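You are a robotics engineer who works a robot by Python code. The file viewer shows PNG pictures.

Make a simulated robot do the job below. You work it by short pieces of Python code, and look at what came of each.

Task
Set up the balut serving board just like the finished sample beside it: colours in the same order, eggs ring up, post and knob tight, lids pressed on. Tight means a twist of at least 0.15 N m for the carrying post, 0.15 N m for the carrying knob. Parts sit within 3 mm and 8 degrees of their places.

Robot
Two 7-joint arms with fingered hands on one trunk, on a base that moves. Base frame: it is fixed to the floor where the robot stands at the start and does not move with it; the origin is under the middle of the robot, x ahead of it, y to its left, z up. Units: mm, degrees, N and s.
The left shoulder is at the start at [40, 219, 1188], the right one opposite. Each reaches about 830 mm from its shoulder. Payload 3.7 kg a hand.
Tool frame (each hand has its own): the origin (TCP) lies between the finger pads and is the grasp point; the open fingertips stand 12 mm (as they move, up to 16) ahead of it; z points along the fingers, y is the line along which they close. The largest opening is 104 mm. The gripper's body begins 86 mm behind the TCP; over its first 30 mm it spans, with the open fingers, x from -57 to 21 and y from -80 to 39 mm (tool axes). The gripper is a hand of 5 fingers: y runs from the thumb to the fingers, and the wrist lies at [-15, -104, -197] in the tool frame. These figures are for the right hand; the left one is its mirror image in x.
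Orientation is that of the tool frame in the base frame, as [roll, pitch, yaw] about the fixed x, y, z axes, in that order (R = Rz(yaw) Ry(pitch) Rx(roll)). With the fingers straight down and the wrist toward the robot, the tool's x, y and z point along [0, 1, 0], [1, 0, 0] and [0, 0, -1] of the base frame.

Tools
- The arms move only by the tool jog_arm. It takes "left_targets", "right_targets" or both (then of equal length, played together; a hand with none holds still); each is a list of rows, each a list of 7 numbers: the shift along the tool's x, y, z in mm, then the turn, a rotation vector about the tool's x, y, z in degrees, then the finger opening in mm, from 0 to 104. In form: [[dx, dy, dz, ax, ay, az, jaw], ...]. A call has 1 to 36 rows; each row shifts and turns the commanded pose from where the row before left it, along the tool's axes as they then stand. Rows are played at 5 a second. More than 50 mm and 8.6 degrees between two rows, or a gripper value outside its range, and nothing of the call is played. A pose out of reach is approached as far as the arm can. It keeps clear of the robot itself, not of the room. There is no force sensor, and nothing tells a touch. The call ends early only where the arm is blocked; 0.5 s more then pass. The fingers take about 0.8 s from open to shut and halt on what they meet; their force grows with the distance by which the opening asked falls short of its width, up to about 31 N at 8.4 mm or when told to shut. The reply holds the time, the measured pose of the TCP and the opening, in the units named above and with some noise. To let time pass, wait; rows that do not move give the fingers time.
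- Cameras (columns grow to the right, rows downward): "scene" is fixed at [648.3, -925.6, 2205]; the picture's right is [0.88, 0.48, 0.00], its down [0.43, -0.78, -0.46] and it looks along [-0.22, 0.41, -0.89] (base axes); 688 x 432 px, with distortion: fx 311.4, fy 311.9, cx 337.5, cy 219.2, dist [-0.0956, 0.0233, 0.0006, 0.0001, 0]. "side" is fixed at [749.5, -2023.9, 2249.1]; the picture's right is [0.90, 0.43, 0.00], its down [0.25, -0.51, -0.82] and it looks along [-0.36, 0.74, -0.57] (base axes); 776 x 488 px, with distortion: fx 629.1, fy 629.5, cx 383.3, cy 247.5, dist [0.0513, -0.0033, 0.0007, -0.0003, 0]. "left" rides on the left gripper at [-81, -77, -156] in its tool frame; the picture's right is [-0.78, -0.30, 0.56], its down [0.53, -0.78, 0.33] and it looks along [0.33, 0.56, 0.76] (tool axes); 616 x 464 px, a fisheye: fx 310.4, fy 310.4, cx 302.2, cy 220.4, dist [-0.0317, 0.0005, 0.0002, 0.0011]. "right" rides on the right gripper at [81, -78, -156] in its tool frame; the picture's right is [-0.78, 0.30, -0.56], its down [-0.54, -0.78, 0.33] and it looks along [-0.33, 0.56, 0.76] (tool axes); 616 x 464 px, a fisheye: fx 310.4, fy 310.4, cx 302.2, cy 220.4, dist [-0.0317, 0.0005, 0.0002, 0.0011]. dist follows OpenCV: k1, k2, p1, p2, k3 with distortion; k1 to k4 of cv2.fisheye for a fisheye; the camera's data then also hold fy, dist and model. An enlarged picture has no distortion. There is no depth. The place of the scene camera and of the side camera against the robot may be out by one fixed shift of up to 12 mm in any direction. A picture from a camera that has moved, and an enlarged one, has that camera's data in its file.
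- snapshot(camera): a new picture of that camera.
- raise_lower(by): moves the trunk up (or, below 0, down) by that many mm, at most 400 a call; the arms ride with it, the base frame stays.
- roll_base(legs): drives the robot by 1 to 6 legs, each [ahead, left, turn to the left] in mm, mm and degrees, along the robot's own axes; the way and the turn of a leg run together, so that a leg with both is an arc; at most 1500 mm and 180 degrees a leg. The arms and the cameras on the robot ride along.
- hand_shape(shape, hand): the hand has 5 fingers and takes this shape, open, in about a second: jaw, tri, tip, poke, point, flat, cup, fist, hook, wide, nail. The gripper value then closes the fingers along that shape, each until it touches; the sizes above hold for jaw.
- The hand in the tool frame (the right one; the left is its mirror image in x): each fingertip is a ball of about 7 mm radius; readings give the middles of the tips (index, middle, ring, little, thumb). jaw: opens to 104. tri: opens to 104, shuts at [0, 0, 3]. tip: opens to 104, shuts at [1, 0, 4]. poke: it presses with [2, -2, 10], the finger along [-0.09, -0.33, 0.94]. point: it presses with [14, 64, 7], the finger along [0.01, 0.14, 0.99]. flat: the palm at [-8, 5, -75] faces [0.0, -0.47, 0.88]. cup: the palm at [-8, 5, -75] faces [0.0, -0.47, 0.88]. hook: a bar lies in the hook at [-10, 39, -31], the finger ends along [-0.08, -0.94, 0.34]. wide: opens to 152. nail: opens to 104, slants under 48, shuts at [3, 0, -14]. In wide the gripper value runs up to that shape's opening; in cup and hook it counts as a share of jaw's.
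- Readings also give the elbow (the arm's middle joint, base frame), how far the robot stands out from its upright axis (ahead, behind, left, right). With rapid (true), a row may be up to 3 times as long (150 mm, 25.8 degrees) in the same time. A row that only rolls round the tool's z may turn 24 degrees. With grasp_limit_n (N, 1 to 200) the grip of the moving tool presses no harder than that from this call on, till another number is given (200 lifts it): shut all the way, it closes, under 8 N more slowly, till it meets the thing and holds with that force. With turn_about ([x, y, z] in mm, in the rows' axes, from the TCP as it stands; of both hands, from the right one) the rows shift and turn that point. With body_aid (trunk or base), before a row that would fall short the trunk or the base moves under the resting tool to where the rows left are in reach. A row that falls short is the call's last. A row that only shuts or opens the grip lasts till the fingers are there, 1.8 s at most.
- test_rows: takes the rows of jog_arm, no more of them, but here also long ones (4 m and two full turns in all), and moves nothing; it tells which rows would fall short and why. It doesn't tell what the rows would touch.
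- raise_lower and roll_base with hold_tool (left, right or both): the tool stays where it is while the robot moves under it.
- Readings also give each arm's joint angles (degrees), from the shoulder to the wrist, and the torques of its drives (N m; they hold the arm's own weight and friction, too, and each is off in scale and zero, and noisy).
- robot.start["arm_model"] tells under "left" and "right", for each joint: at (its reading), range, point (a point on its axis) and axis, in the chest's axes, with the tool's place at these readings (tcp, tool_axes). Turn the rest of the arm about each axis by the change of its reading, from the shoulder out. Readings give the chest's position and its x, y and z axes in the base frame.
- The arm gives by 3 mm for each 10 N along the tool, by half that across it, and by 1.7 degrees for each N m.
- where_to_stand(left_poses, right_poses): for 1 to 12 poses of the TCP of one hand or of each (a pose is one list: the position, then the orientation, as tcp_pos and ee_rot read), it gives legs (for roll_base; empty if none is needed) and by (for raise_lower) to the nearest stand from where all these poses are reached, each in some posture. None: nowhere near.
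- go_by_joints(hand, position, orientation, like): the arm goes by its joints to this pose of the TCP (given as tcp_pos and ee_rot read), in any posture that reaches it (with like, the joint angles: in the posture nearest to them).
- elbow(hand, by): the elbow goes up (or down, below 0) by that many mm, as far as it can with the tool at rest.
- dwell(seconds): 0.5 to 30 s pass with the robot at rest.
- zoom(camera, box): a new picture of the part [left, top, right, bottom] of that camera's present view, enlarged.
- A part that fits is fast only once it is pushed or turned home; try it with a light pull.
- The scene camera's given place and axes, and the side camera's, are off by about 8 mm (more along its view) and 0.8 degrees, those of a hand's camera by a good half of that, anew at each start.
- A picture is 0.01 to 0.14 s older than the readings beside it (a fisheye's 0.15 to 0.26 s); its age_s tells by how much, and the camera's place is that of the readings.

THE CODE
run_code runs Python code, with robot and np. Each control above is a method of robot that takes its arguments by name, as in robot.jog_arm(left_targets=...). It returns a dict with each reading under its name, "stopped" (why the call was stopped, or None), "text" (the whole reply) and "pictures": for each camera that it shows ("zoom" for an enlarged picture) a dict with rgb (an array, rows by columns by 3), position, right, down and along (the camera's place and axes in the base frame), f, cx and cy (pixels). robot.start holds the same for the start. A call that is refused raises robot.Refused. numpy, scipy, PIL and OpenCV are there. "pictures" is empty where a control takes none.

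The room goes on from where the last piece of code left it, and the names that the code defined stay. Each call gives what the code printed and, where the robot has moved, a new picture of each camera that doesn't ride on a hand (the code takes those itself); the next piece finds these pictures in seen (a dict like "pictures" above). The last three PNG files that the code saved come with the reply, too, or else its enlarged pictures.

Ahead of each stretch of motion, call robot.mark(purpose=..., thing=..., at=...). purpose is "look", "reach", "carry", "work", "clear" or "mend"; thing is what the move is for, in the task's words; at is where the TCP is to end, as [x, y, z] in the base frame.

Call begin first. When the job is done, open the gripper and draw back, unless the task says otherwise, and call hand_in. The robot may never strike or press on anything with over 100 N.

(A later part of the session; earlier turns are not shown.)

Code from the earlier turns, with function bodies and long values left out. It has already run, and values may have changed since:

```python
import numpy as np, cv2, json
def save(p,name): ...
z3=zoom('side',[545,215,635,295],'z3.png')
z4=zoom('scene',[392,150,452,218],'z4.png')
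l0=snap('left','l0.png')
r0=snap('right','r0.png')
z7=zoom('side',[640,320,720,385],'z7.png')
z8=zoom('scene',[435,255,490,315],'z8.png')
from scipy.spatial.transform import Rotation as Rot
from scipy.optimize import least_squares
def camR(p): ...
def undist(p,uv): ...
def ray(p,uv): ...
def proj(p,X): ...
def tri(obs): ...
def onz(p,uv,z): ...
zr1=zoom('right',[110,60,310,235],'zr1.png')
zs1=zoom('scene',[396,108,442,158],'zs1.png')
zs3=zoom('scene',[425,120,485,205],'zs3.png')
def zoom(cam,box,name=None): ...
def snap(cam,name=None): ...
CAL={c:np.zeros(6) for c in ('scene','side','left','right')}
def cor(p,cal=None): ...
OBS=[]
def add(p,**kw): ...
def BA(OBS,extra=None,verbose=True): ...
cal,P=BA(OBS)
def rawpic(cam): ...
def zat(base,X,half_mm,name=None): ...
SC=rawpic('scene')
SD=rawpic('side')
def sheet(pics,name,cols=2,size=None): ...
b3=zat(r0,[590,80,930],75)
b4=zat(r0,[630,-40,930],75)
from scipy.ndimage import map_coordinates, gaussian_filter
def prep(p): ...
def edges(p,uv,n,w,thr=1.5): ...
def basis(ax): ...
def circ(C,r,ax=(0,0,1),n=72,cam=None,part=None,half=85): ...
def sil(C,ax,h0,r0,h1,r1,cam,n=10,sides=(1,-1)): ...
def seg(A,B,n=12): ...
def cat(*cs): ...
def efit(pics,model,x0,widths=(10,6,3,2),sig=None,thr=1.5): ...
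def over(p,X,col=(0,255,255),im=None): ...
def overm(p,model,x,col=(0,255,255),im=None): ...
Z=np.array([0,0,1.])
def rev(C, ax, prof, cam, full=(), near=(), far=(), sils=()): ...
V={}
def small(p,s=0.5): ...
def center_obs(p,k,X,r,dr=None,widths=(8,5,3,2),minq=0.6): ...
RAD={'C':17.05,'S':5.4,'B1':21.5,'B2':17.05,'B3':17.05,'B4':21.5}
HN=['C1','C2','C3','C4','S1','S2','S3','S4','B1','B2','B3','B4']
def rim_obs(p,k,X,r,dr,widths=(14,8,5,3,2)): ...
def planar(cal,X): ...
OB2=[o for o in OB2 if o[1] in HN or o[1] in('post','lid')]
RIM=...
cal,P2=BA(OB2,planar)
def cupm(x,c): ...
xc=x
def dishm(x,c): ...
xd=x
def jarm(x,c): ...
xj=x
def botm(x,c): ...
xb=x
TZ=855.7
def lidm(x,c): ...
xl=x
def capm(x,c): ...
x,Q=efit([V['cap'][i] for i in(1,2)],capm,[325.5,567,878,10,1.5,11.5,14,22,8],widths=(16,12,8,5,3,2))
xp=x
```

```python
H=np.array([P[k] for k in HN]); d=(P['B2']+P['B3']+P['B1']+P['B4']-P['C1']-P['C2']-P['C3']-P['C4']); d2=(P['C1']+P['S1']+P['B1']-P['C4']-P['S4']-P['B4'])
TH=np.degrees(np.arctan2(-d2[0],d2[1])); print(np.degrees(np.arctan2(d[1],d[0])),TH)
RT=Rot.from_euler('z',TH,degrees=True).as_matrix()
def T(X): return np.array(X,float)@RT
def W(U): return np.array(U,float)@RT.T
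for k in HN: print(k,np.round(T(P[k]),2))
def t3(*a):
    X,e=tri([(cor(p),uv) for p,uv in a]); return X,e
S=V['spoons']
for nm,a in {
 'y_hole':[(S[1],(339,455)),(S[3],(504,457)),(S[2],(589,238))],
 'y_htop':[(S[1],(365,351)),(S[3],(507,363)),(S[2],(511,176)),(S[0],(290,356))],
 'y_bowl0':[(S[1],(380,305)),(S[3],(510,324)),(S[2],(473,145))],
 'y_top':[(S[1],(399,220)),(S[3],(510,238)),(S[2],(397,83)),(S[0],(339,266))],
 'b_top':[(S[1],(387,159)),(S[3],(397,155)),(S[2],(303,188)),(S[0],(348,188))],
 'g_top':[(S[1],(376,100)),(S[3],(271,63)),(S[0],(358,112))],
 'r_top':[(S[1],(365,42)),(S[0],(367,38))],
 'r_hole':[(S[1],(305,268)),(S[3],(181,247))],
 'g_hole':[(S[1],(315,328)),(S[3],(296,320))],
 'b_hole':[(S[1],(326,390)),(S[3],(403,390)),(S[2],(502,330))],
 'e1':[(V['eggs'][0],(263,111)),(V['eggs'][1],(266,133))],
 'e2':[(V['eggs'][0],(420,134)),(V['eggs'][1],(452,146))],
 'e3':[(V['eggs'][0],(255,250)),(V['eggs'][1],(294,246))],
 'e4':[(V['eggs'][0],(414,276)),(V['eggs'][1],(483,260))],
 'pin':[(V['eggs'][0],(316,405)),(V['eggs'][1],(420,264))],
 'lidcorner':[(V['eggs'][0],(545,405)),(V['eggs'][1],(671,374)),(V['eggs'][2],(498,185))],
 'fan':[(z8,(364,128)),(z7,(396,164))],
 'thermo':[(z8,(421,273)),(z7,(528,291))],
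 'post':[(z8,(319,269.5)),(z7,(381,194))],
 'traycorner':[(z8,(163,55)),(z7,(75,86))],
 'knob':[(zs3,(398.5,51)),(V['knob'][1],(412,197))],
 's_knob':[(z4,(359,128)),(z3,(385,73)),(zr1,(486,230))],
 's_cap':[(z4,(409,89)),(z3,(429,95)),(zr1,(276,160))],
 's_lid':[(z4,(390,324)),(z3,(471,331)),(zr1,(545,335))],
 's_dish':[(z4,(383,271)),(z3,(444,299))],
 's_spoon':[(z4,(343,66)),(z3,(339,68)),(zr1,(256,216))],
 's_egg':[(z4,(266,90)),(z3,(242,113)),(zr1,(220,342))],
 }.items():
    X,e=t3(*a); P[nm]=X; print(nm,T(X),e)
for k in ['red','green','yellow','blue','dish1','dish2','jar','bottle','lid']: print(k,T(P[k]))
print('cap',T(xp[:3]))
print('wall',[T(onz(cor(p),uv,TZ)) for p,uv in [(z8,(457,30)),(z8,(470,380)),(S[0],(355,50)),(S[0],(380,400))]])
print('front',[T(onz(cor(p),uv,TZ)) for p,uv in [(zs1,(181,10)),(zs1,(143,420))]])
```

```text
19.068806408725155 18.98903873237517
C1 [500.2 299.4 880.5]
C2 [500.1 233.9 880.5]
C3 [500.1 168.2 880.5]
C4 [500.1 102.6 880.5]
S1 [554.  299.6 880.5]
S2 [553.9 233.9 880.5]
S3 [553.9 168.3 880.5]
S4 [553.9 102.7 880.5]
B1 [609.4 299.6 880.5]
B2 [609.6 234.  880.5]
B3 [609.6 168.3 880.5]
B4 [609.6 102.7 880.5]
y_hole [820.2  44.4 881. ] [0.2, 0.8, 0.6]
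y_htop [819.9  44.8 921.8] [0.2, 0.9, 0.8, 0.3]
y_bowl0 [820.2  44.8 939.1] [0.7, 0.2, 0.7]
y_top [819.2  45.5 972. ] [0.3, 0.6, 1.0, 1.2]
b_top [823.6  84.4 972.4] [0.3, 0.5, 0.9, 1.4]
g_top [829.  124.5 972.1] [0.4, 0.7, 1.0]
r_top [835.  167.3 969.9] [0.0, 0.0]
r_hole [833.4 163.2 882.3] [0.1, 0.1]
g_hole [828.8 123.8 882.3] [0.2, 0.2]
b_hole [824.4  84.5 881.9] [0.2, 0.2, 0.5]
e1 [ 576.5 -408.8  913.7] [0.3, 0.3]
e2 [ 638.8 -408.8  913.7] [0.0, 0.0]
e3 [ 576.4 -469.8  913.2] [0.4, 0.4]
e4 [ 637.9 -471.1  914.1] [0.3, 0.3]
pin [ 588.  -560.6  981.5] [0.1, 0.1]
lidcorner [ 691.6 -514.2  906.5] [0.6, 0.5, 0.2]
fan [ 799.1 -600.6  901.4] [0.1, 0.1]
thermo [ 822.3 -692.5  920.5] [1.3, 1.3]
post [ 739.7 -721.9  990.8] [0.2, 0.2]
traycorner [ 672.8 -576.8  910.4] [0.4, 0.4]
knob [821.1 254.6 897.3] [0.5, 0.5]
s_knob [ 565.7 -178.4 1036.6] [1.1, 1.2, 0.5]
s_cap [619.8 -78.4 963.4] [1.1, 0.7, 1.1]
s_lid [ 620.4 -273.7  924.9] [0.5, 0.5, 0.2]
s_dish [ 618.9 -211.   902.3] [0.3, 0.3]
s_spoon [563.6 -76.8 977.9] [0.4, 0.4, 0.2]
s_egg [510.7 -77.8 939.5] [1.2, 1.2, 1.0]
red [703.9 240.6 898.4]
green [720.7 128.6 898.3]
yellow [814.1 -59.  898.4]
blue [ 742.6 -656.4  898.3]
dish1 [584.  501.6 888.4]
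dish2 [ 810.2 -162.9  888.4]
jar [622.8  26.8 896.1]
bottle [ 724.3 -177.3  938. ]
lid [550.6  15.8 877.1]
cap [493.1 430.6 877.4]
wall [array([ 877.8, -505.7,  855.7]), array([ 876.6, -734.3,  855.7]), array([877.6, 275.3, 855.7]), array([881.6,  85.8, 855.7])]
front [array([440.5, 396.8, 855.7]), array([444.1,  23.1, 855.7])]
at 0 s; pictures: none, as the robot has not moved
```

```python
AM=robot.start['arm_model']
def rodr(a,t):
    K=np.array([[0,-a[2],a[1]],[a[2],0,-a[0]],[-a[1],a[0],0]]); return np.eye(3)+np.sin(t)*K+(1-np.cos(t))*K@K
ARM={h:dict(at=np.array(AM[h]['at']),rg=np.array(AM[h]['range']),pt=np.array(AM[h]['point']),ax=np.array(AM[h]['axis'])/np.linalg.norm(AM[h]['axis'],axis=1)[:,None],tcp=np.array(AM[h]['tcp']),R=Rot.from_matrix(np.array(AM[h]['tool_axes']).T).as_matrix()) for h in('left','right')}
def fk(h,q,full=False):
    A=ARM[h]; R=np.eye(3); t=np.zeros(3); pts=[];axs=[]
    for i in range(7):
        pts.append(R@A['pt'][i]+t); axs.append(R@A['ax'][i])
        Ri=rodr(A['ax'][i],np.radians(q[i]-A['at'][i])); t=t+R@(A['pt'][i]-Ri@A['pt'][i]); R=R@Ri
    p=R@A['tcp']+t; Rt=R@A['R']
    return (p,Rt,np.array(pts),np.array(axs)) if full else (p,Rt)
def ik(h,p,R,q0):
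    rg=ARM[h]['rg']; mid=rg.mean(1); hw=(rg[:,1]-rg[:,0])/2
    def f(q):
        a,b=fk(h,q); return np.r_[a-p,Rot.from_matrix(R.T@b).as_rotvec()*300,0.002*(q-q0),0.5*((q-mid)/hw)**6]
    s=least_squares(f,np.clip(q0,rg[:,0]+3.1,rg[:,1]-3.1),bounds=(rg[:,0]+3,rg[:,1]-3),max_nfev=60)
    return s.x,np.linalg.norm(s.fun[:6])
R0=np.array([[0,1,0],[1,0,0],[0,0,-1.]]).T
def Rdown(yaw=0,tilt=0,side=0):
    # yaw to the left in the sideboard frame; tilt>0: fingers point a little forward
    return Rot.from_euler('z',yaw,degrees=True).as_matrix()@Rot.from_euler('y',-tilt,degrees=True).as_matrix()@Rot.from_euler('x',side,degrees=True).as_matrix()@R0
def reach(h,U,yaw,base,tilt=0,cz=1188):
    Rb=Rot.from_euler('z',base[2],degrees=True).as_matrix()
    p=Rb.T@(np.array(U,float)-[base[0],base[1],cz]); q,e=ik(h,p,Rb.T@Rdown(yaw,tilt),ARM[h]['at']); return q,e
for base in [(90,60,0),(90,-20,0)]:
    print(base)
    for h,nm,U,yaw in [('left','dish1',(584,502,886),0),('left','cap',(493,431,875),0),('left','red',(704,241,895),0),('left','green',(721,129,895),0),('left','spoonY',(820,45,960),0),('left','spoonR',(833,163,960),0),('left','knob',(821,255,882),0),('left','C1',(500,300,910),0),('left','C4',(500,103,910),0),
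        ('right','bottle',(724,-177,930),0),('right','dish2',(810,-163,886),0),('right','yellow',(814,-59,895),0),('right','jar',(623,27,890),0),('right','C1',(500,300,910),0),('right','C1',(500,300,910),25),('right','B1',(610,300,940),0),('right','B1',(610,300,940),25),('right','C4',(500,103,910),0),('right','e4',(638,-471,900),-45),('right','e4',(638,-471,900),45),('right','e1',(576,-409,900),-45),('right','blue',(743,-656,895),-30),('right','post',(740,-722,975),-30)]:
        q,e=reach(h,U,yaw,base); print(' ',h,nm,yaw,np.round(q),round(e,1))
```

```text
(90, 60, 0)
  left dish1 0 [ 32.  74. -39.  96.  63. -50.  21.] 0.0
  left cap 0 [ 45.  88. -69. 122.  45. -44.  54.] 0.0
  left red 0 [ 62.  34. -63.  83.  40. -70.  46.] 0.0
  left green 0 [ 66.  17. -67.  72.  35. -72.  52.] 0.0
  left spoonY 0 [ 86. -17. -88.   8.  68. -53.  31.] 13.9
  left spoonR 0 [ 84.  -3. -68.  15.  54. -55.  21.] 0.0
  left knob 0 [ 72.  12. -59.  31.  47. -52.  19.] 0.0
  left C1 0 [ 49.  67. -63. 133.  38. -75.  66.] 0.0
  left C4 0 [ 81.  28. -98. 124.  40. -90.  99.] 0.0
  right bottle 0 [  81.   41.  -87.   79. -122.   58. -134.] 0.0
  right dish2 0 [  82.   21.  -98.   40. -103.   44. -152.] 0.0
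  right yellow 0 [  82.    8.  -94.   33. -111.   48. -144.] 0.0
  right jar 0 [  88.   21. -106.   96. -133.   69.  -91.] 0.0
  right C1 0 [  73.  -20.  -90.   76. -144.   93.  -86.] 19.6
  right C1 25 [  82.  -17.  -98.   78. -133.   73. -101.] 0.0
  right B1 0 [  82.  -20.  -90.   58. -135.   78.  -98.] 29.8
  right B1 25 [  82.  -20.  -90.   53. -127.   64. -125.] 1.0
  right C4 0 [  92.    9. -107.  112. -131.   85.  -69.] 0.0
  right e4 -45 [  83.   67.  -98.   78. -125.   59. -109.] 0.0
  right e4 45 [ 108.   69. -144.   89. -116.    9. -169.] 161.9
  right e1 -45 [  79.   74.  -94.  101. -134.   69.  -96.] 0.0
  right blue -30 [  79.   49.  -95.   22.  -90.   35. -169.] 79.9
  right post -30 [  89.   54. -102.   24.  -90.   37. -169.] 112.9
(90, -20, 0)
  left dish1 0 [ 31.  76. -37.  82.  78. -47.   1.] 0.0
  left cap 0 [ 43.  94. -69. 111.  61. -32.  35.] 0.0
  left red 0 [ 60.  43. -60.  83.  46. -64.  37.] 0.0
  left green 0 [ 63.  27. -63.  77.  38. -70.  46.] 0.0
  left spoonY 0 [ 83.  -2. -73.  25.  54. -58.  30.] 0.0
  left spoonR 0 [ 80.  10. -59.  28.  50. -59.  17.] 0.0
  left knob 0 [ 72.  17. -54.  26.  52. -50.   6.] 0.0
  left C1 0 [ 47.  82. -62. 128.  46. -58.  57.] 0.0
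  left C4 0 [ 66.  45. -83. 131.  34. -90.  83.] 0.0
  right bottle 0 [  85.   32.  -93.   79. -124.   60. -123.] 0.0
  right dish2 0 [  79.   12.  -89.   38. -116.   49. -145.] 0.0
  right yellow 0 [  80.  -12.  -90.    8. -109.   47. -152.] 1.0
  right jar 0 [  86.    7. -104.   85. -131.   71.  -90.] 0.0
  right C1 0 [  72.  -20.  -90.   75. -145.   85.  -86.] 84.0
  right C1 25 [  73.  -20.  -90.   73. -142.   72. -108.] 50.2
  right B1 0 [  81.  -20.  -90.   60. -137.   73.  -95.] 93.0
  right B1 25 [  81.  -20.  -90.   56. -131.   60. -120.] 64.0
  right C4 0 [  89.   -5. -104.   98. -129.   87.  -71.] 0.0
  right e4 -45 [  86.   63. -101.   88. -130.   67.  -96.] 0.0
  right e4 45 [ 111.   65. -144.   95. -110.   14. -169.] 126.7
  right e1 -45 [  83.   67.  -99.  108. -136.   78.  -84.] 0.0
  right blue -30 [  79.   44.  -94.   20.  -90.   39. -169.] 34.7
  right post -30 [  89.   51. -100.   24.  -90.   43. -169.] 64.9
at 0 s; pictures: none, as the robot has not moved
```

```python
def unwrap(p,C,r,z0,z1,a0=60,a1=330):
    a=np.radians(np.arange(a0,a1,0.4)+TH); z=np.arange(z1,z0,-0.2)
    A,Zz=np.meshgrid(a,z); X=np.c_[C[0]+r*np.cos(A).ravel(),C[1]+r*np.sin(A).ravel(),Zz.ravel()]
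    uv=proj(cor(p),X); im=np.asarray(p['rgb']).astype(np.float32)
    o=np.stack([map_coordinates(im[...,c],[uv[:,1],uv[:,0]],order=1) for c in range(3)],-1).reshape(A.shape+(3,)).astype(np.uint8).copy()
    for t in range(a0,a1,30): cv2.putText(o,str(t),(int((t-a0)/0.4),12),0,0.4,(255,0,0)); cv2.line(o,(int((t-a0)/0.4),14),(int((t-a0)/0.4),24),(255,0,0))
    return o
b3['cam']='right';b4['cam']='right'
sheet([unwrap(V['bottle'][3],P['bottle'],20.9,862,897),unwrap(V['bottle'][1],P['bottle'],20.9,862,897),unwrap(b3,P['s_cap'],20.9,873,908),unwrap(z3,P['s_cap'],20.9,873,908),
       unwrap(V['jar'][3],P['jar'],20.9,858,893),unwrap(V['jar'][0],P['jar'],20.9,858,893),unwrap(b4,P['s_lid'],20.9,870,905),unwrap(z3,P['s_lid'],20.9,870,905)],'a.png',cols=2)
zb=zoom('side',[360,270,580,488]); im=np.ascontiguousarray(zb['rgb']).copy()
for r in (250,): 
    im=over(zb,circ([0,0,0],r)[0],im=im); im=over(zb,circ([0,0,200],r)[0],(255,0,0),im=im)
save({'rgb':im},'b.png')
zc=zoom('scene',[395,20,480,115],'c.png')
```

```text
at 0 s; pictures: a.png, b.png, c.png
```

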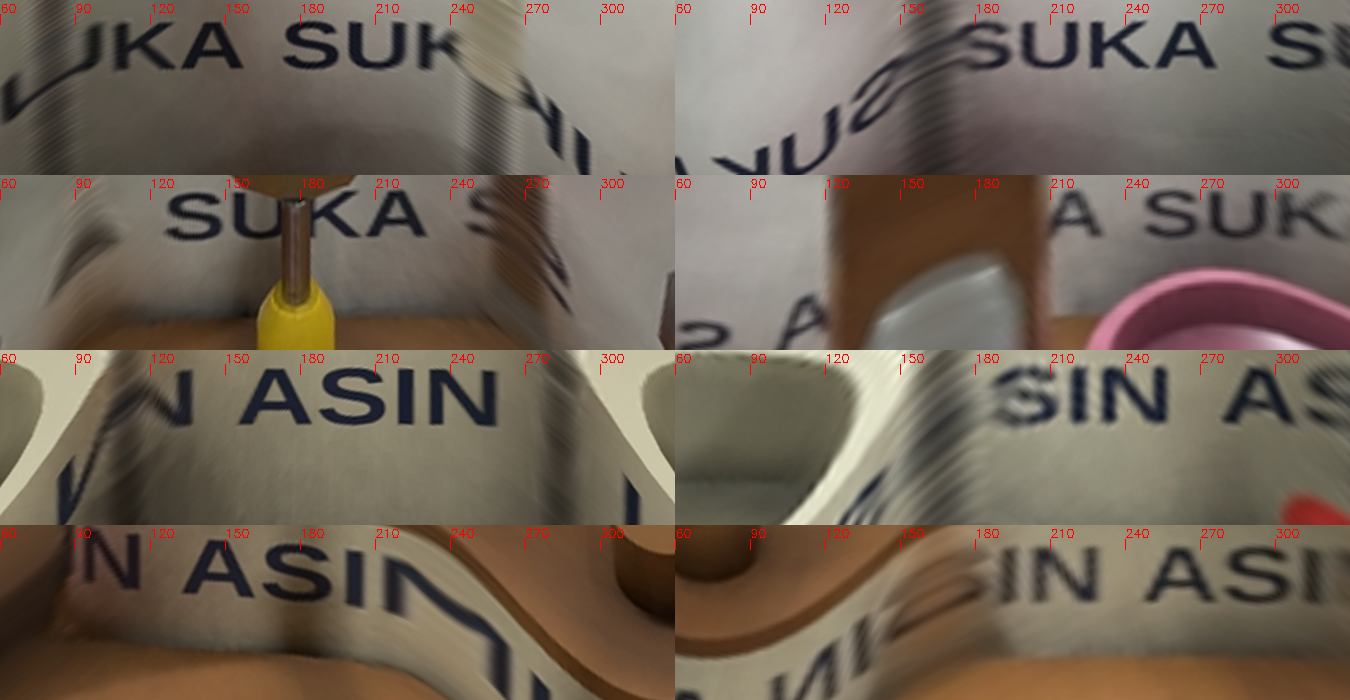

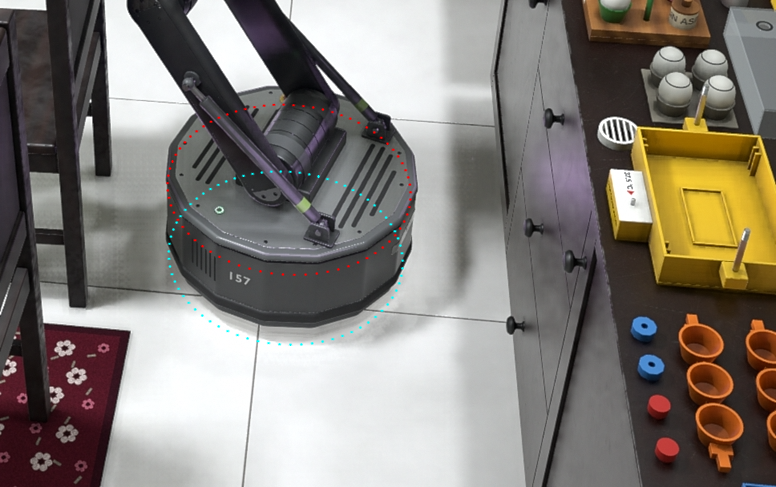

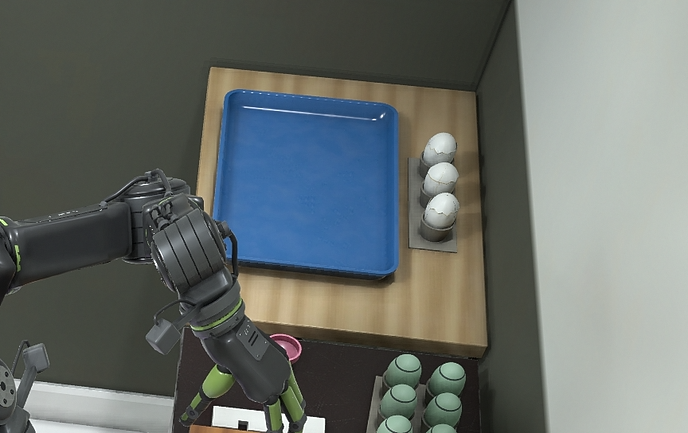

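```python
tasks=[('left','dish1',(584,502,886),0),('left','cap',(493,431,875),0),('left','B1',(610,300,960),0),('left','red',(704,241,895),0),('left','green',(721,129,895),0),('left','spoonY',(820,45,960),0),('right','spoonY',(820,45,960),0),('left','spoonR',(833,163,960),0),('left','knob',(821,255,882),0),('left','C4',(500,103,910),0),('left','S4',(554,103,970),0),
        ('right','bottle',(724,-177,900),-45),('right','dish2',(810,-163,886),0),('right','yellow',(814,-59,895),0),('right','jar',(623,27,890),14),('right','B4',(610,103,900),-14),('right','C1',(500,300,910),20),('right','B1',(610,300,940),30),('right','e4',(638,-471,900),-45),('right','e1',(576,-409,900),-45),('right','e2',(638,-409,900),0)]
def margin(h,q): rg=ARM[h]['rg']; m=np.minimum(q-rg[:,0],rg[:,1]-q); return int(m.min()),int(m.argmin())+1
for base in [(110,100,0),(110,60,0),(115,60,10),(115,20,10),(115,100,-8)]:
    out=[]
    for h,nm,U,yaw in tasks:
        q,e=reach(h,U,yaw,base); out.append(f"{h[0]}:{nm} {margin(h,q)} e{e:.0f} el{q[3]:.0f}")
    print(base,' | '.join(out))
```

```text
(110, 100, 0) l:dish1 (38, 4) e0 el106 | l:cap (14, 4) e0 el130 | l:B1 (28, 4) e0 el116 | l:red (40, 6) e0 el88 | l:green (36, 2) e0 el75 | l:spoonY (3, 2) e11 el9 | r:spoonY (26, 2) e0 el39 | l:spoonR (23, 2) e0 el31 | l:knob (37, 2) e0 el44 | l:C4 (21, 4) e0 el123 | l:S4 (27, 6) e0 el115 | r:bottle (37, 5) e0 el78 | r:dish2 (22, 7) e0 el50 | r:yellow (32, 7) e0 el49 | r:jar (29, 5) e0 el105 | r:B4 (31, 6) e0 el96 | r:C1 (10, 2) e0 el90 | r:B1 (13, 2) e0 el70 | r:e4 (40, 5) e0 el76 | r:e1 (31, 5) e0 el101 | r:e2 (3, 7) e8 el80
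(110, 60, 0) l:dish1 (43, 4) e0 el100 | l:cap (18, 4) e0 el125 | l:B1 (28, 4) e0 el115 | l:red (43, 6) e0 el89 | l:green (40, 6) e0 el79 | l:spoonY (10, 2) e0 el17 | r:spoonY (18, 2) e0 el30 | l:spoonR (29, 2) e0 el38 | l:knob (41, 2) e0 el45 | l:C4 (16, 4) e0 el128 | l:S4 (24, 4) e0 el120 | r:bottle (36, 6) e0 el77 | r:dish2 (28, 7) e0 el51 | r:yellow (36, 7) e0 el47 | r:jar (29, 5) e0 el101 | r:B4 (27, 2) e0 el90 | r:C1 (4, 2) e0 el80 | r:B1 (5, 2) e0 el59 | r:e4 (36, 5) e0 el83 | r:e1 (29, 5) e0 el106 | r:e2 (9, 7) e0 el85
(115, 60, 10) l:dish1 (50, 4) e0 el94 | l:cap (24, 4) e0 el120 | l:B1 (36, 6) e0 el107 | l:red (45, 2) e0 el79 | l:green (29, 2) e0 el68 | l:spoonY (3, 2) e29 el20 | r:spoonY (41, 2) e0 el57 | l:spoonR (5, 4) e10 el8 | l:knob (5, 4) e1 el8 | l:C4 (22, 4) e0 el121 | l:S4 (28, 6) e0 el112 | r:bottle (33, 6) e0 el90 | r:dish2 (36, 7) e0 el69 | r:yellow (42, 5) e0 el66 | r:jar (25, 5) e0 el112 | r:B4 (27, 6) e0 el101 | r:C1 (13, 2) e0 el89 | r:B1 (18, 2) e0 el73 | r:e4 (35, 5) e0 el92 | r:e1 (28, 5) e0 el113 | r:e2 (10, 7) e0 el93
(115, 20, 10) l:dish1 (56, 4) e0 el87 | l:cap (28, 4) e0 el115 | l:B1 (37, 4) e0 el106 | l:red (47, 6) e0 el79 | l:green (34, 2) e0 el71 | l:spoonY (3, 2) e16 el14 | r:spoonY (33, 2) e0 el50 | l:spoonR (5, 4) e6 el8 | l:knob (5, 4) e1 el8 | l:C4 (18, 4) e0 el125 | l:S4 (28, 4) e0 el116 | r:bottle (31, 6) e0 el89 | r:dish2 (43, 5) e0 el69 | r:yellow (39, 5) e0 el63 | r:jar (27, 5) e0 el108 | r:B4 (28, 6) e0 el94 | r:C1 (7, 2) e0 el79 | r:B1 (10, 2) e0 el62 | r:e4 (32, 5) e0 el97 | r:e1 (26, 4) e0 el118 | r:e2 (22, 7) e0 el100
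(115, 100, -8) l:dish1 (32, 4) e0 el112 | l:cap (9, 4) e0 el135 | l:B1 (20, 4) e0 el124 | l:red (39, 6) e0 el98 | l:green (34, 6) e0 el86 | l:spoonY (23, 2) e0 el38 | r:spoonY (4, 2) e2 el8 | l:spoonR (40, 2) e0 el54 | l:knob (52, 2) e0 el61 | l:C4 (14, 4) e0 el129 | l:S4 (20, 6) e0 el122 | r:bottle (39, 5) e0 el69 | r:dish2 (10, 7) e0 el34 | r:yellow (22, 7) e0 el32 | r:jar (29, 5) e0 el98 | r:B4 (25, 2) e0 el90 | r:C1 (3, 2) e0 el85 | r:B1 (3, 2) e0 el62 | r:e4 (41, 5) e0 el69 | r:e1 (32, 5) e0 el95 | r:e2 (3, 7) e12 el76
at 0 s; pictures: none, as the robot has not moved
```

```python
ST={}
def upd(r):
    ST.update({k:v for k,v in r.items() if k not in('pictures','text')}); 
    if r.get('stopped'): print('STOPPED',r['stopped'])
    return r
upd(robot.start)
def leg_to(U,head):
    x,y,h=ST['robot x, y, heading']; d=W([U[0],U[1],0])[:2]-[x,y]; a=np.radians(h); d=np.array([[np.cos(a),np.sin(a)],[-np.sin(a),np.cos(a)]])@d
    t=np.radians(head+TH-h); 
    Vm=np.eye(2) if abs(t)<1e-4 else np.array([[np.sin(t)/t,-(1-np.cos(t))/t],[(1-np.cos(t))/t,np.sin(t)/t]])
    a=np.linalg.solve(Vm,d); return [float(a[0]),float(a[1]),float(np.degrees(t))]
leg=leg_to((110,95),2); print(leg)
robot.mark(purpose='reach',thing='pink dish',at=W([584,502,886]).tolist())
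r=upd(robot.roll_base(legs=[leg])); print(r['text'])
r=upd(robot.hand_shape(shape='tri',hand='left')); print(r['text'])
l1=snap('left','l1.png'); r1=snap('right','r1.png')
```

```text
[98.6654668674107, 113.11154364562856, 21.18903873237517]
time_s: 2.0
left_tcp_pos: [395.8, 512.8, 1099.0]
left_ee_rot: [-179.8, 0.2, 111.3]
left_opening: 103.5
left_shape: jaw
left_fingertips: [[-6.3, 57.9, 3.1], [11.1, 58.7, 3.5], [27.6, 59.5, -0.2], [42.9, 56.5, -19.1], [-0.1, -58.5, 1.3]]
left_joint angles: [73.1, 58.0, -44.9, 126.2, 66.9, -101.4, 55.1]
left_joint torques: [10.01, 2.75, 5.81, -0.16, -0.39, 0.44, 0.08]
left_elbow: [102.0, 656.0, 1152.1]
right_tcp_pos: [431.8, 194.0, 1146.4]
right_ee_rot: [-179.8, 0.1, 111.4]
right_opening: 103.6
right_shape: jaw
right_fingertips: [[5.4, 58.2, 3.3], [-11.6, 58.9, 3.7], [-28.0, 58.8, -0.3], [-42.7, 56.6, -19.1], [0.0, -58.9, 1.5]]
right_joint angles: [111.0, 31.9, -73.8, 130.6, -95.4, 104.5, -84.0]
right_joint torques: [11.77, -0.63, 5.17, -1.49, -0.59, 0.16, 0.01]
right_elbow: [489.1, -108.9, 1293.2]
trunk travel left (down, up): [-425.0, 46.0]
robot x, y, heading: [74.7, 124.6, 21.4]
stands out: [514.0, 326.0, 559.0, 436.0]
chest position: [77.7, 132.3, 1187.7]
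chest axes: [[0.9315, 0.3637, -0.0026], [-0.3637, 0.9315, -0.0019], [0.0017, 0.0027, 1.0]]
time_s: 2.9
left_tcp_pos: [395.0, 512.2, 1099.4]
left_ee_rot: [-179.9, 0.1, 111.3]
left_opening: 101.9
left_shape: tri
left_fingertips: [[-7.5, 57.6, 3.4], [9.3, 59.1, 4.1], [25.7, -8.2, -50.9], [37.1, -9.3, -56.3], [-0.1, -58.5, 1.3]]
left_joint angles: [73.1, 58.0, -44.9, 126.3, 66.9, -101.5, 55.1]
left_joint torques: [10.63, 1.84, 5.4, -0.78, -0.54, 0.48, 0.04]
left_elbow: [100.4, 656.6, 1147.4]
right_tcp_pos: [430.5, 191.7, 1145.5]
right_ee_rot: [-179.9, 0.1, 111.3]
right_opening: 103.6
right_shape: jaw
right_fingertips: [[5.4, 58.2, 3.3], [-11.6, 58.9, 3.7], [-28.0, 58.8, -0.3], [-42.7, 56.6, -19.1], [0.0, -58.9, 1.5]]
right_joint angles: [111.1, 32.0, -73.7, 130.7, -95.4, 104.5, -83.9]
right_joint torques: [11.14, -0.56, 4.62, -1.75, -0.7, 0.03, -0.05]
right_elbow: [487.2, -107.8, 1293.0]
trunk travel left (down, up): [-425.0, 46.0]
robot x, y, heading: [74.7, 124.5, 21.4]
stands out: [512.0, 326.0, 558.0, 438.0]
chest position: [77.4, 131.5, 1187.9]
chest axes: [[0.9316, 0.3636, -0.0018], [-0.3636, 0.9316, -0.0007], [0.0014, 0.0013, 1.0]]
at 3 s; pictures: scene, side, l1.png, r1.png
```

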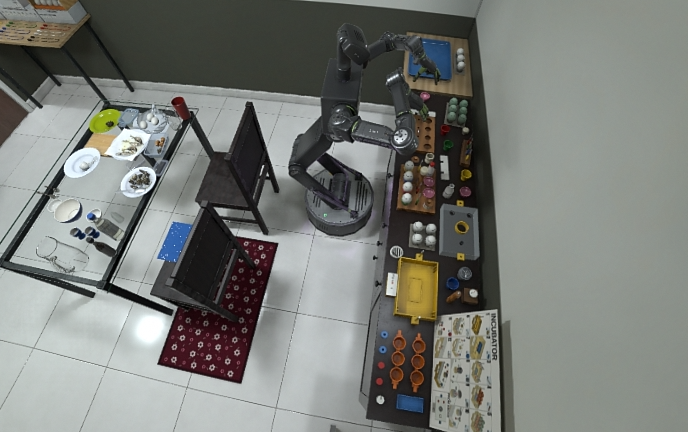

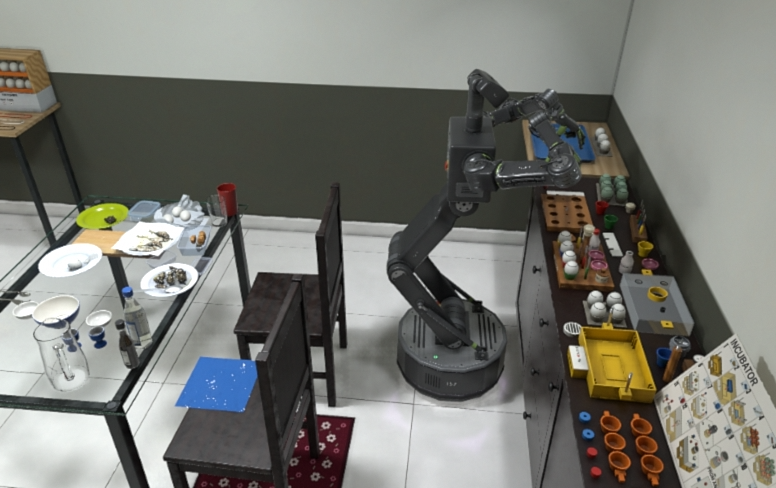

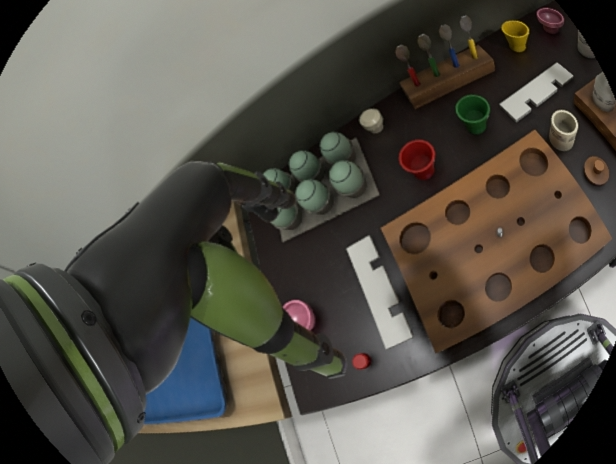

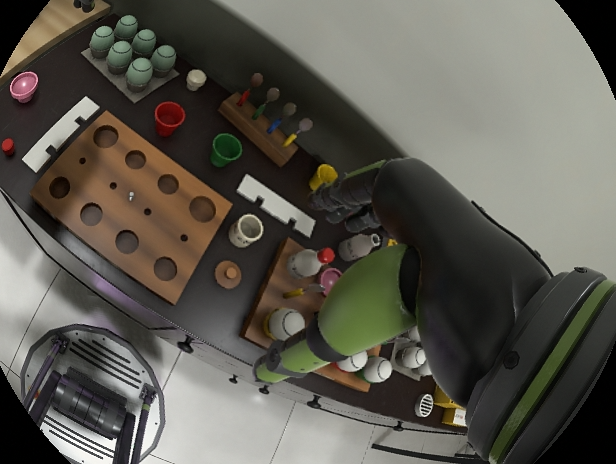

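```python
BZ=880.5; BC=np.array([553.95,201.1,BZ])
HU={}
for i,v in enumerate([98.4,32.8,-32.8,-98.4]):
    HU[f'C{i+1}']=np.array([500.1,201.1+v,BZ]); HU[f'S{i+1}']=np.array([553.95,201.1+v,BZ]); HU[f'B{i+1}']=np.array([609.55,201.1+v,BZ])
HR={k:RAD.get(k,RAD.get(k[0])) for k in HU}
FREE=set(HU)
def boardpts(keys=None):
    return cat(*[circ(W(HU[k]),HR[k],n=16 if k[0]=='S' else 40) for k in sorted(keys or FREE)])
def rigid(x,c,C0):
    R=Rot.from_rotvec(np.radians(x[3:6])).as_matrix(); return (c[0]-C0)@R.T+C0+x[:3], c[1]@R.T
def fitmap(pics,c,x0=None,widths=(14,8,5,3,2),C0=None,sig=(6,6,6,.7,.7,.7)):
    C0=W(BC) if C0 is None else C0
    return efit(pics,lambda x,cam:rigid(x,c,C0),np.zeros(6) if x0 is None else x0,widths=widths,sig=sig)
def zpts(base,X,pad=8,name=None):
    uv=proj(cor(base),X); H,Wd=base['rgb'].shape[:2]
    return zoom(base['cam'],[max(0,uv[:,0].min()-pad),max(0,uv[:,1].min()-pad),min(Wd,uv[:,0].max()+pad),min(H,uv[:,1].max()+pad)],name)
bp=boardpts()
zl=zpts(l1,bp[0]); zr=zpts(r1,bp[0]); zs=zpts(SC,bp[0],2); zd=zpts(SD,bp[0],2)
for p in (zl,zr,zs,zd):
    x,Q=fitmap([p],bp); print(p['cam'],np.round(x,2).tolist(),Q,p['position'],round(p['f']))
print(l1['position'],r1['position'])
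zk=zat(l1,W([821,255,880]),40); zp=zat(l1,W([493,431,868]),30); zst=zat(l1,W(BC),25);zst2=zat(r1,W(BC),25)
sheet([zl,zr,zk,zst],'a.png')
```

```text
left [0.14, 1.63, -0.83, 0.02, -0.15, -0.11] [1.0] [ 351.6  408.7 1255.3] 446
right [-0.5, 0.48, -1.38, 0.06, -0.08, 0.03] [1.0] [ 329.9  239.9 1301.9] 623
scene [-0.04, 2.04, -2.38, 0.24, 0.1, 0.08] [0.59] [ 648.3 -925.6 2205. ] 3506
side [0.36, -1.33, 0.46, 0.06, -0.07, -0.02] [0.98] [  749.5 -2023.9  2249.1] 9068
[ 351.6  408.7 1255.3] [ 329.9  239.9 1301.9]
at 3 s; pictures: a.png
```

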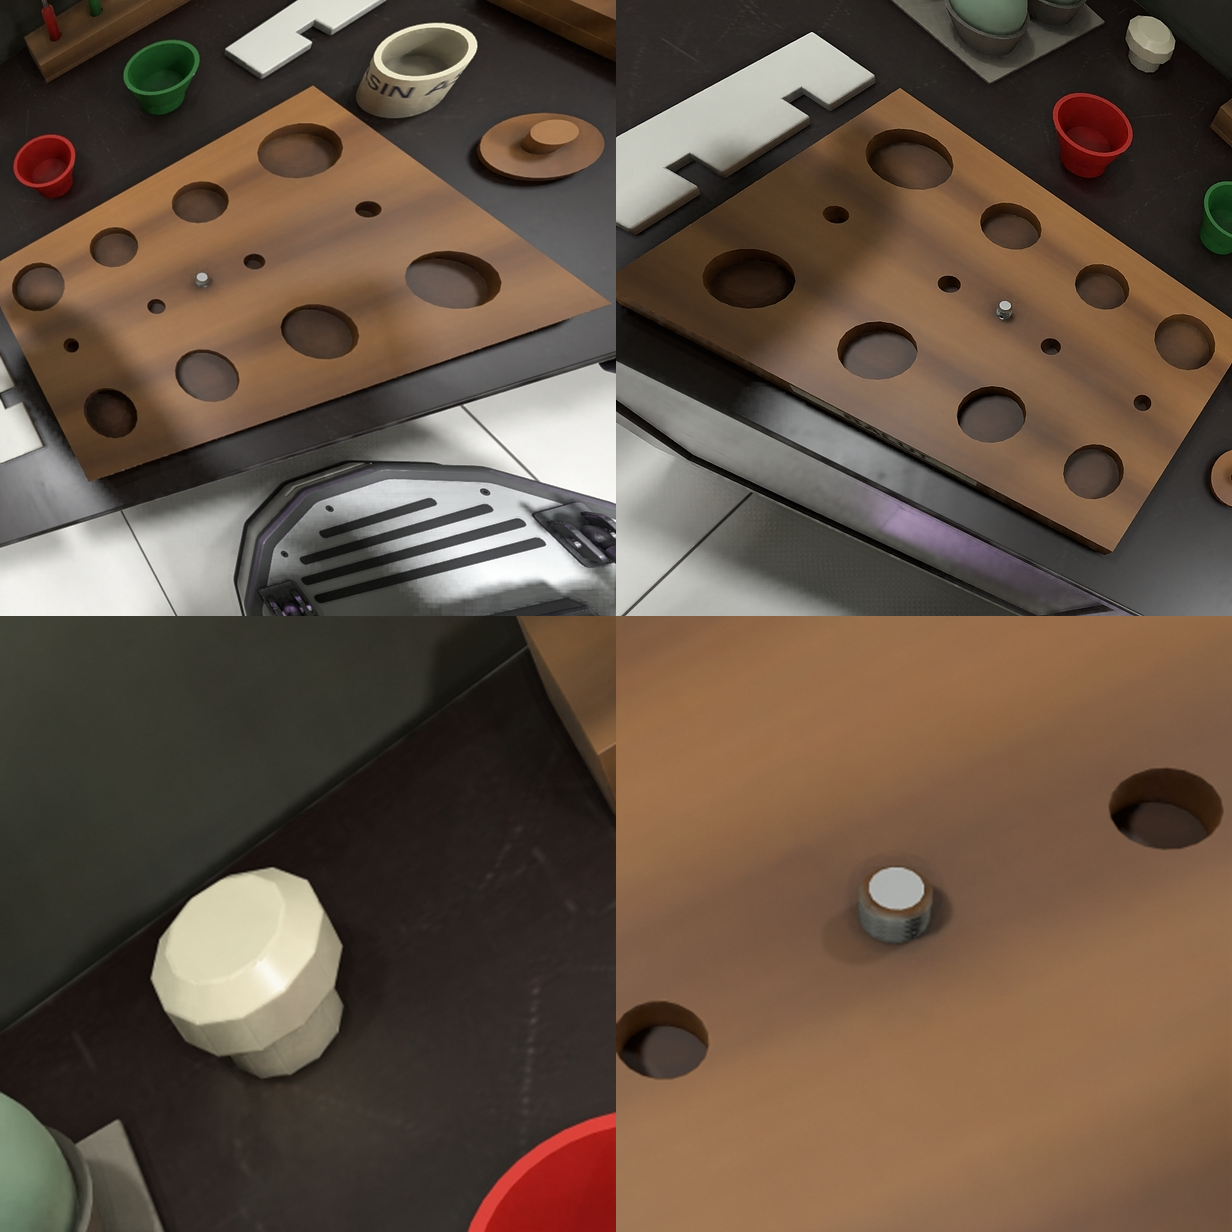

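```python
RIM.update({'lid':(7.9,None,()),'cap':(11.0,None,())}); P['cap']=np.array(xp[:3])
def collect(base,keys,holes=True,minq=0.8,holekeys=None):
    out=[]
    if holes:
        hk=sorted(holekeys or FREE)
        for grp in ([k for k in hk if k[1] in'12'],[k for k in hk if k[1] in'34']):
            if not grp: continue
            c=boardpts(grp); uv=proj(cor(base),c[0])
            if uv[:,0].min()<0 or uv[:,1].min()<0 or uv[:,0].max()>616 or uv[:,1].max()>464: continue
            z=zpts(base,c[0],3); x0,_=fitmap([z],c)
            for k in grp:
                X=rigid(x0,(W(HU[k])[None],Z[None]),W(BC))[0][0]
                o,x,q=center_obs(z,k,X,HR[k],widths=(4,2))
                if q>minq: out.append(o)
    for k in keys:
        uv=proj(cor(base),P[k])[0]
        if not(15<uv[0]<600 and 15<uv[1]<450): continue
        z=zat(base,P[k],RIM[k][0]+18); s=z['f']/np.linalg.norm(P[k]-z['position'])
        o,x,q=center_obs(z,k,P[k],RIM[k][0],RIM[k][1],widths=(2.5*s,1.5*s,4,2))
        if q>minq: out.append(o)
    print(base['cam'],[o[1] for o in out]); return out
OB3=OB2+collect(l1,['green','red','yellow','dish2','jar','lid','cap'])+collect(r1,['green','red','jar','lid','dish1','cap'])
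def BA2(OBS):
    names=sorted({k for p,k,v in OBS}); vk=lambda p:(p['cam'],)+tuple(np.round(p['position'],0))
    names=[n for n in names if len({vk(p) for p,k,v in OBS if k==n})>1]; obs=[o for o in OBS if o[1] in names]
    views=sorted({vk(p) for p,k,v in obs if p['cam'] in('left','right')}); cams=list(CAL); nv=len(views)
    sig={'scene':[10,10,14,.6,.6,.6],'side':[10,10,14,.6,.6,.6],'left':[3,3,4,.35,.35,.35],'right':[3,3,4,.35,.35,.35]}
    G={}
    for p,k,v in obs:
        g=G.setdefault(vk(p),dict(p=p,i=[],n=[])); g['i'].append(names.index(k)); d=np.r_[undist(p,v)[0],1]; g['n'].append(d/np.linalg.norm(d))
    flat=[i for i,n in enumerate(names) if n in HN]
    def f(x):
        X=x[24+6*nv:].reshape(-1,3); res=[]
        for key,g in G.items():
            p=g['p']; d=x[6*cams.index(p['cam']):][:6]; R=camR(p); pos=np.array(p['position'],float)
            if key in views:
                e=x[24+6*views.index(key):][:6]; Re=Rot.from_rotvec(np.radians(e[3:])).as_matrix(); tcp=pos+R@np.array([0,0,190.]); pos=tcp+Re@(pos-tcp)+e[:3]; R=Re@R
                res.append(e/np.array([.4,.4,.4,.08,.08,.08]))
            pos=pos+R@d[:3]; R=R@Rot.from_rotvec(np.radians(d[3:])).as_matrix(); c=(X[g['i']]-pos)@R
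            res.append(np.cross(c,np.array(g['n'])).ravel()/(0.12 if key in views else 0.25))
        for i,c in enumerate(cams): res.append(x[6*i:6*i+6]/np.array(sig[c]))
        res.append((X[flat,2]-X[flat,2].mean())/0.05); res.append(planar(None,dict(zip(names,X)))*2)
        return np.concatenate(res)
    s=least_squares(f,np.r_[np.concatenate([CAL[c] for c in cams]),np.zeros(6*nv),np.array([P[n] for n in names]).ravel()],loss='soft_l1',f_scale=2)
    sd=np.sqrt(np.diag(np.linalg.inv(s.jac.T@s.jac)))
    for i,c in enumerate(cams): print(c,np.round(s.x[6*i:6*i+6],2).tolist(),np.round(sd[6*i:6*i+6],2).tolist())
    for i,v in enumerate(views): print([str(a) for a in v],np.round(s.x[24+6*i:30+6*i],2).tolist())
    print('rms',np.sqrt(np.mean(s.fun**2)))
    return {c:s.x[6*i:6*i+6] for i,c in enumerate(cams)},dict(zip(names,s.x[24+6*nv:].reshape(-1,3)))
cal,P3=BA2(OB3)
for k in ['C1','C4','B1','B4','yellow','dish1','dish2','cap','blue']: print(k,np.round(T(P3[k]),2))
```

```text
left ['B1', 'B2', 'C1', 'C2', 'S1', 'S2', 'B3', 'B4', 'C3', 'C4', 'S3', 'S4', 'green', 'red', 'yellow', 'dish2', 'jar', 'lid']
right ['B1', 'B2', 'C1', 'C2', 'S1', 'S2', 'B3', 'B4', 'C3', 'C4', 'S3', 'S4', 'green', 'red', 'jar', 'lid', 'dish1']
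scene [4.36, 1.46, -8.74, -0.65, -0.24, 0.44] [3.76, 3.75, 5.03, 0.07, 0.09, 0.13]
side [9.6, -0.57, -3.55, 0.29, -0.11, 0.15] [5.81, 3.72, 8.09, 0.04, 0.11, 0.1]
left [0.4, 1.49, -5.06, -0.03, 0.41, 0.2] [1.85, 1.8, 2.67, 0.1, 0.1, 0.12]
right [-0.29, 0.76, 2.83, -0.07, -0.2, 0.1] [1.9, 1.65, 2.59, 0.11, 0.09, 0.12]
['left', '352.0', '409.0', '1255.0'] [-0.02, -0.28, 0.18, 0.0, 0.06, 0.04]
['left', '359.0', '159.0', '1256.0'] [0.07, 0.25, -0.16, -0.03, -0.04, -0.05]
['right', '278.0', '11.0', '1303.0'] [-0.14, -0.2, -0.26, -0.03, 0.01, 0.02]
['right', '330.0', '240.0', '1302.0'] [0.07, 0.23, 0.23, 0.04, 0.01, -0.02]
rms 0.3461756424456922
C1 [498.7 300.1 879.2]
C4 [498.6 103.  879.2]
B1 [608.1 300.1 879.2]
B4 [608.2 103.  879.2]
yellow [813.  -59.  896.9]
dish1 [582.5 502.6 887. ]
dish2 [ 809.2 -163.1  887. ]
Traceback (most recent call last):
  File "code22", line 52, in <module>
    for k in ['C1','C4','B1','B4','yellow','dish1','dish2','cap','blue']: print(k,np.round(T(P3[k]),2))
                                                                                             ~~^^^
KeyError: 'cap'
at 3 s; pictures: 109_zoom.png, 110_zoom.png, 111_zoom.png
```

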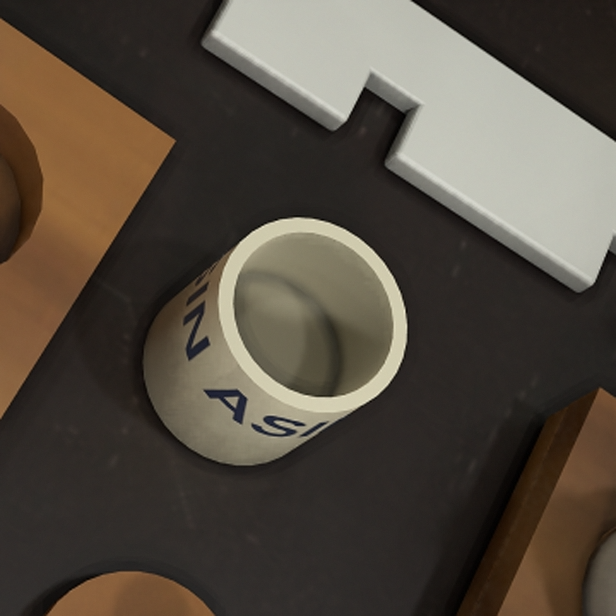

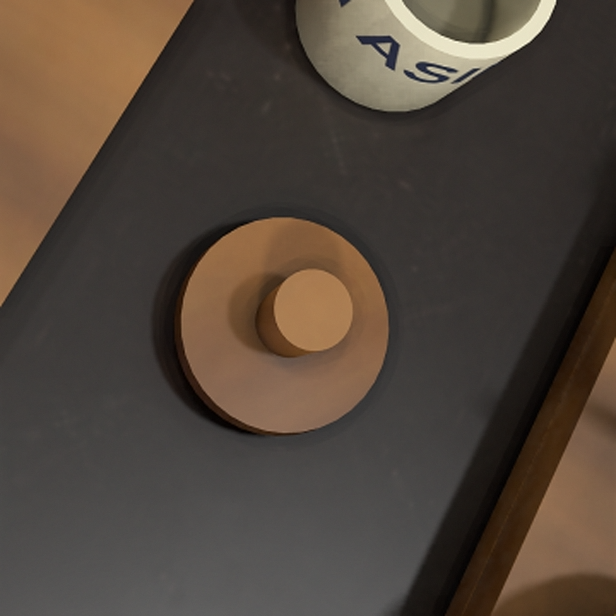

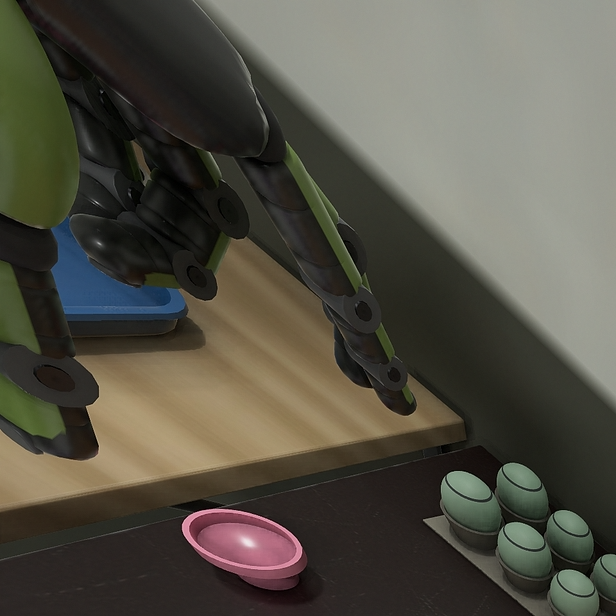

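```python
def adopt(cal,Pn):
    global BZ,BC,TZ,TH,RT
    ks=[k for k in Pn if k in P]; A=np.array([P[k] for k in ks]); B=np.array([Pn[k] for k in ks])
    M=np.linalg.lstsq(np.c_[A[:,:2],np.ones(len(A))],B-A,rcond=None)[0]
    for k in P:
        if k not in Pn: P[k]=P[k]+np.r_[P[k][:2],1]@M
    P.update(Pn); CAL.update(cal)
    d2=(P['C1']+P['S1']+P['B1']-P['C4']-P['S4']-P['B4']); TH=np.degrees(np.arctan2(-d2[0],d2[1])); RT=Rot.from_euler('z',TH,degrees=True).as_matrix()
    BZ=np.mean([P[k][2] for k in HN]); TZ=BZ-24.8
    us={c:np.mean([T(P[c+i])[0] for i in'1234']) for c in'CSB'}; vs={i:np.mean([T(P[c+i])[1] for c in'CSB']) for i in'1234'}
    for k in HN: HU[k]=np.array([us[k[0]],vs[k[1]],BZ])
    BC=np.array([us['S'],np.mean(list(vs.values())),BZ]); print('board',np.round(BC,2).tolist(),round(TH,2))
P['post0']=P['post']; adopt(cal,P3)
OPEN={'left':102.,'right':104.}
def pose(h): return np.array(ST[h+'_tcp_pos'],float),Rot.from_euler('xyz',ST[h+'_ee_rot'],degrees=True).as_matrix()
def ang(Rw):
    e=Rot.from_matrix(RT.T@Rw@R0.T).as_euler('ZYX',degrees=True); return np.array([e[0],-e[1],e[2]])
def state(h):
    p,R=pose(h); return np.r_[T(p),ang(R),OPEN[h]]
def wp(U=None,yaw=None,tilt=None,side=None,op=None,v=46,b=35,d=None): return dict(U=U,yaw=yaw,tilt=tilt,side=side,op=op,v=v,b=b,d=d)
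def plan(h,wps,s0=None,acc=20,wdeg=8.2):
    S=[state(h) if s0 is None else np.array(s0,float)]
    for w in wps:
        s=S[-1].copy()
        if w['U'] is not None: s[:3]=w['U']
        if w['d'] is not None: s[:3]+=w['d']
        for i,k in((3,'yaw'),(4,'tilt'),(5,'side'),(6,'op')):
            if w[k] is not None: s[i]=w[k]
        S.append(s)
    met=lambda d:np.maximum.reduce([np.linalg.norm(d[...,:3],axis=-1),np.linalg.norm(d[...,3:6],axis=-1)*46/wdeg,abs(d[...,6])*0.6])
    pts=[S[0][None]];vm=[[wps[0]['v']]];cur=S[0]
    for i in range(1,len(S)):
        w=wps[i-1]; L=max(met(S[i]-S[i-1]),1e-6)
        if i<len(S)-1:
            L2=max(met(S[i+1]-S[i]),1e-6); b1=min(w['b'],0.5*L); b2=min(w['b'],0.5*L2)
            A=S[i]+(S[i-1]-S[i])*b1/L; B=S[i]+(S[i+1]-S[i])*b2/L2
        else: A=S[i]
        t=np.linspace(0,1,200)[1:,None]; pts.append(cur+(A-cur)*t); vm.append([w['v']]*199); cur=A
        if i<len(S)-1:
            t=np.linspace(0,1,60)[1:,None]; pts.append((1-t)**2*A+2*t*(1-t)*S[i]+t**2*B); vm.append([min(max(12,0.9*min(b1,b2)+8),max(w['v'],wps[i]['v']))]*59); cur=B
    pts=np.vstack(pts); v=np.concatenate(vm).astype(float); ds=met(np.diff(pts,axis=0)); v[0]=min(v[0],6); v[-1]=min(v[-1],3)
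    for i in range(1,len(v)): v[i]=min(v[i],np.sqrt(v[i-1]**2+2*acc*ds[i-1]))
    for i in range(len(v)-2,-1,-1): v[i]=min(v[i],np.sqrt(v[i+1]**2+2*acc*ds[i]))
    t=np.r_[0,np.cumsum(ds/(0.5*(v[1:]+v[:-1]))+1e-9)]; n=max(1,int(np.ceil(t[-1]-0.02)))
    tt=np.linspace(0,t[-1],n+1); return np.stack([np.interp(tt,t,pts[:,j]) for j in range(7)],1)
def torows(path):
    rows=[]
    for a,b in zip(path[:-1],path[1:]):
        Ra=Rdown(*a[3:6]);Rb=Rdown(*b[3:6]); rows.append([*map(float,Ra.T@(b[:3]-a[:3])),*map(float,np.degrees(Rot.from_matrix(Ra.T@Rb).as_rotvec())),float(b[6])])
    return rows
def show(h): s=state(h); print(h,'U',np.round(s[:3],1).tolist(),'ang',np.round(s[3:6],2).tolist(),'open',ST[h+'_opening'],'q',np.round(ST[h+'_joint angles']).astype(int).tolist())
def go(left=None,right=None,dl=0,dr=0,test=False,check=True,acc=20,wdeg=8.2,**kw):
    R={};PP={}
    for h,w,dly in(('left',left,dl),('right',right,dr)):
        if w is None: continue
        PP[h]=plan(h,w,acc=acc,wdeg=wdeg); R[h]=[[0,0,0,0,0,0,float(OPEN[h])]]*dly+torows(PP[h])
    n=max(len(r) for r in R.values())
    for h in R: R[h]=R[h]+[[0,0,0,0,0,0,R[h][-1][6]]]*(n-len(R[h]))
    if test or (check and n>3):
        t=robot.test_rows(**{h+'_targets':R[h][:36] for h in R})
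        if test: print(n,t['text']); return PP
        if not OKTXT(t['text']): print('NOT PLAYED:',t['text']); raise RuntimeError('rows fall short')
    for i in range(0,n,36):
        r=upd(robot.jog_arm(**{h+'_targets':R[h][i:i+36] for h in R},**kw))
        if r.get('stopped'): break
    for h in R:
        OPEN[h]=R[h][-1][6]; show(h); e=state(h)[:6]-PP[h][-1][:6]
        if np.abs(e).max()>0.6: print('  off by',np.round(e,1).tolist())
    return r
D1=T(P['dish1']); print(D1)
go(left=[wp([D1[0],D1[1],990],0,0,0,76),wp(d=[0,0,-62])],test=True);
save({'rgb':np.zeros((8,8,3))},'a.png')
```

```text
board [552.42, 201.6, 879.16] 18.98
[582.5 502.6 887. ]
8 every row is in reach
left fingertips at the last pose, as now bent (base frame): [[443.0, 675.0, 926.0], [439.0, 692.0, 925.0], [370.0, 685.0, 980.0], [365.0, 695.0, 985.0], [330.0, 644.0, 927.0]]
at 3 s; pictures: scene, side, a.png
```

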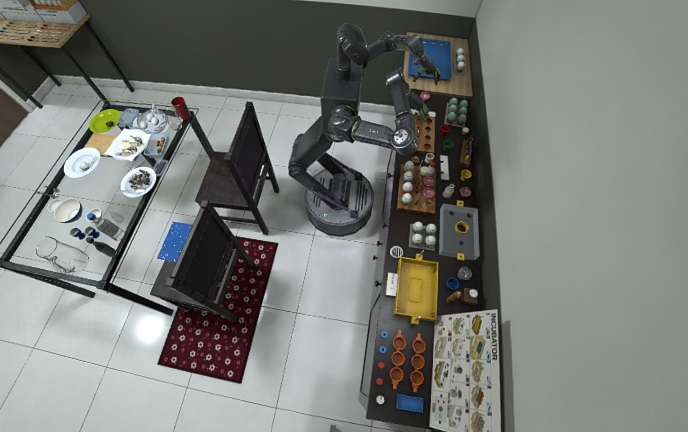

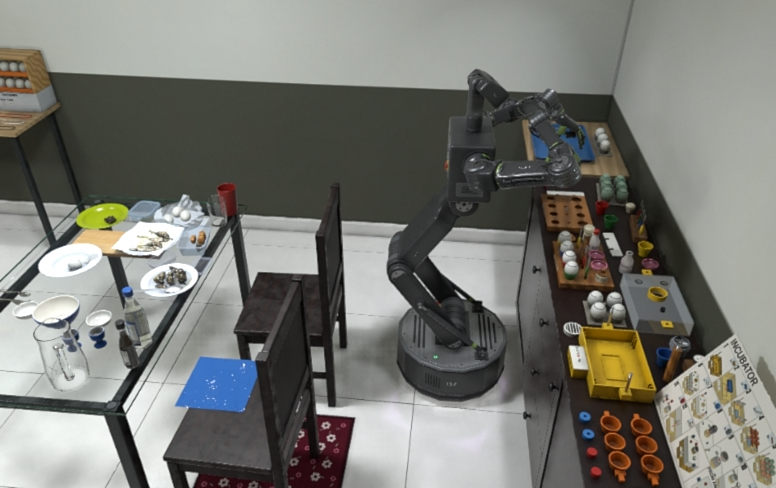

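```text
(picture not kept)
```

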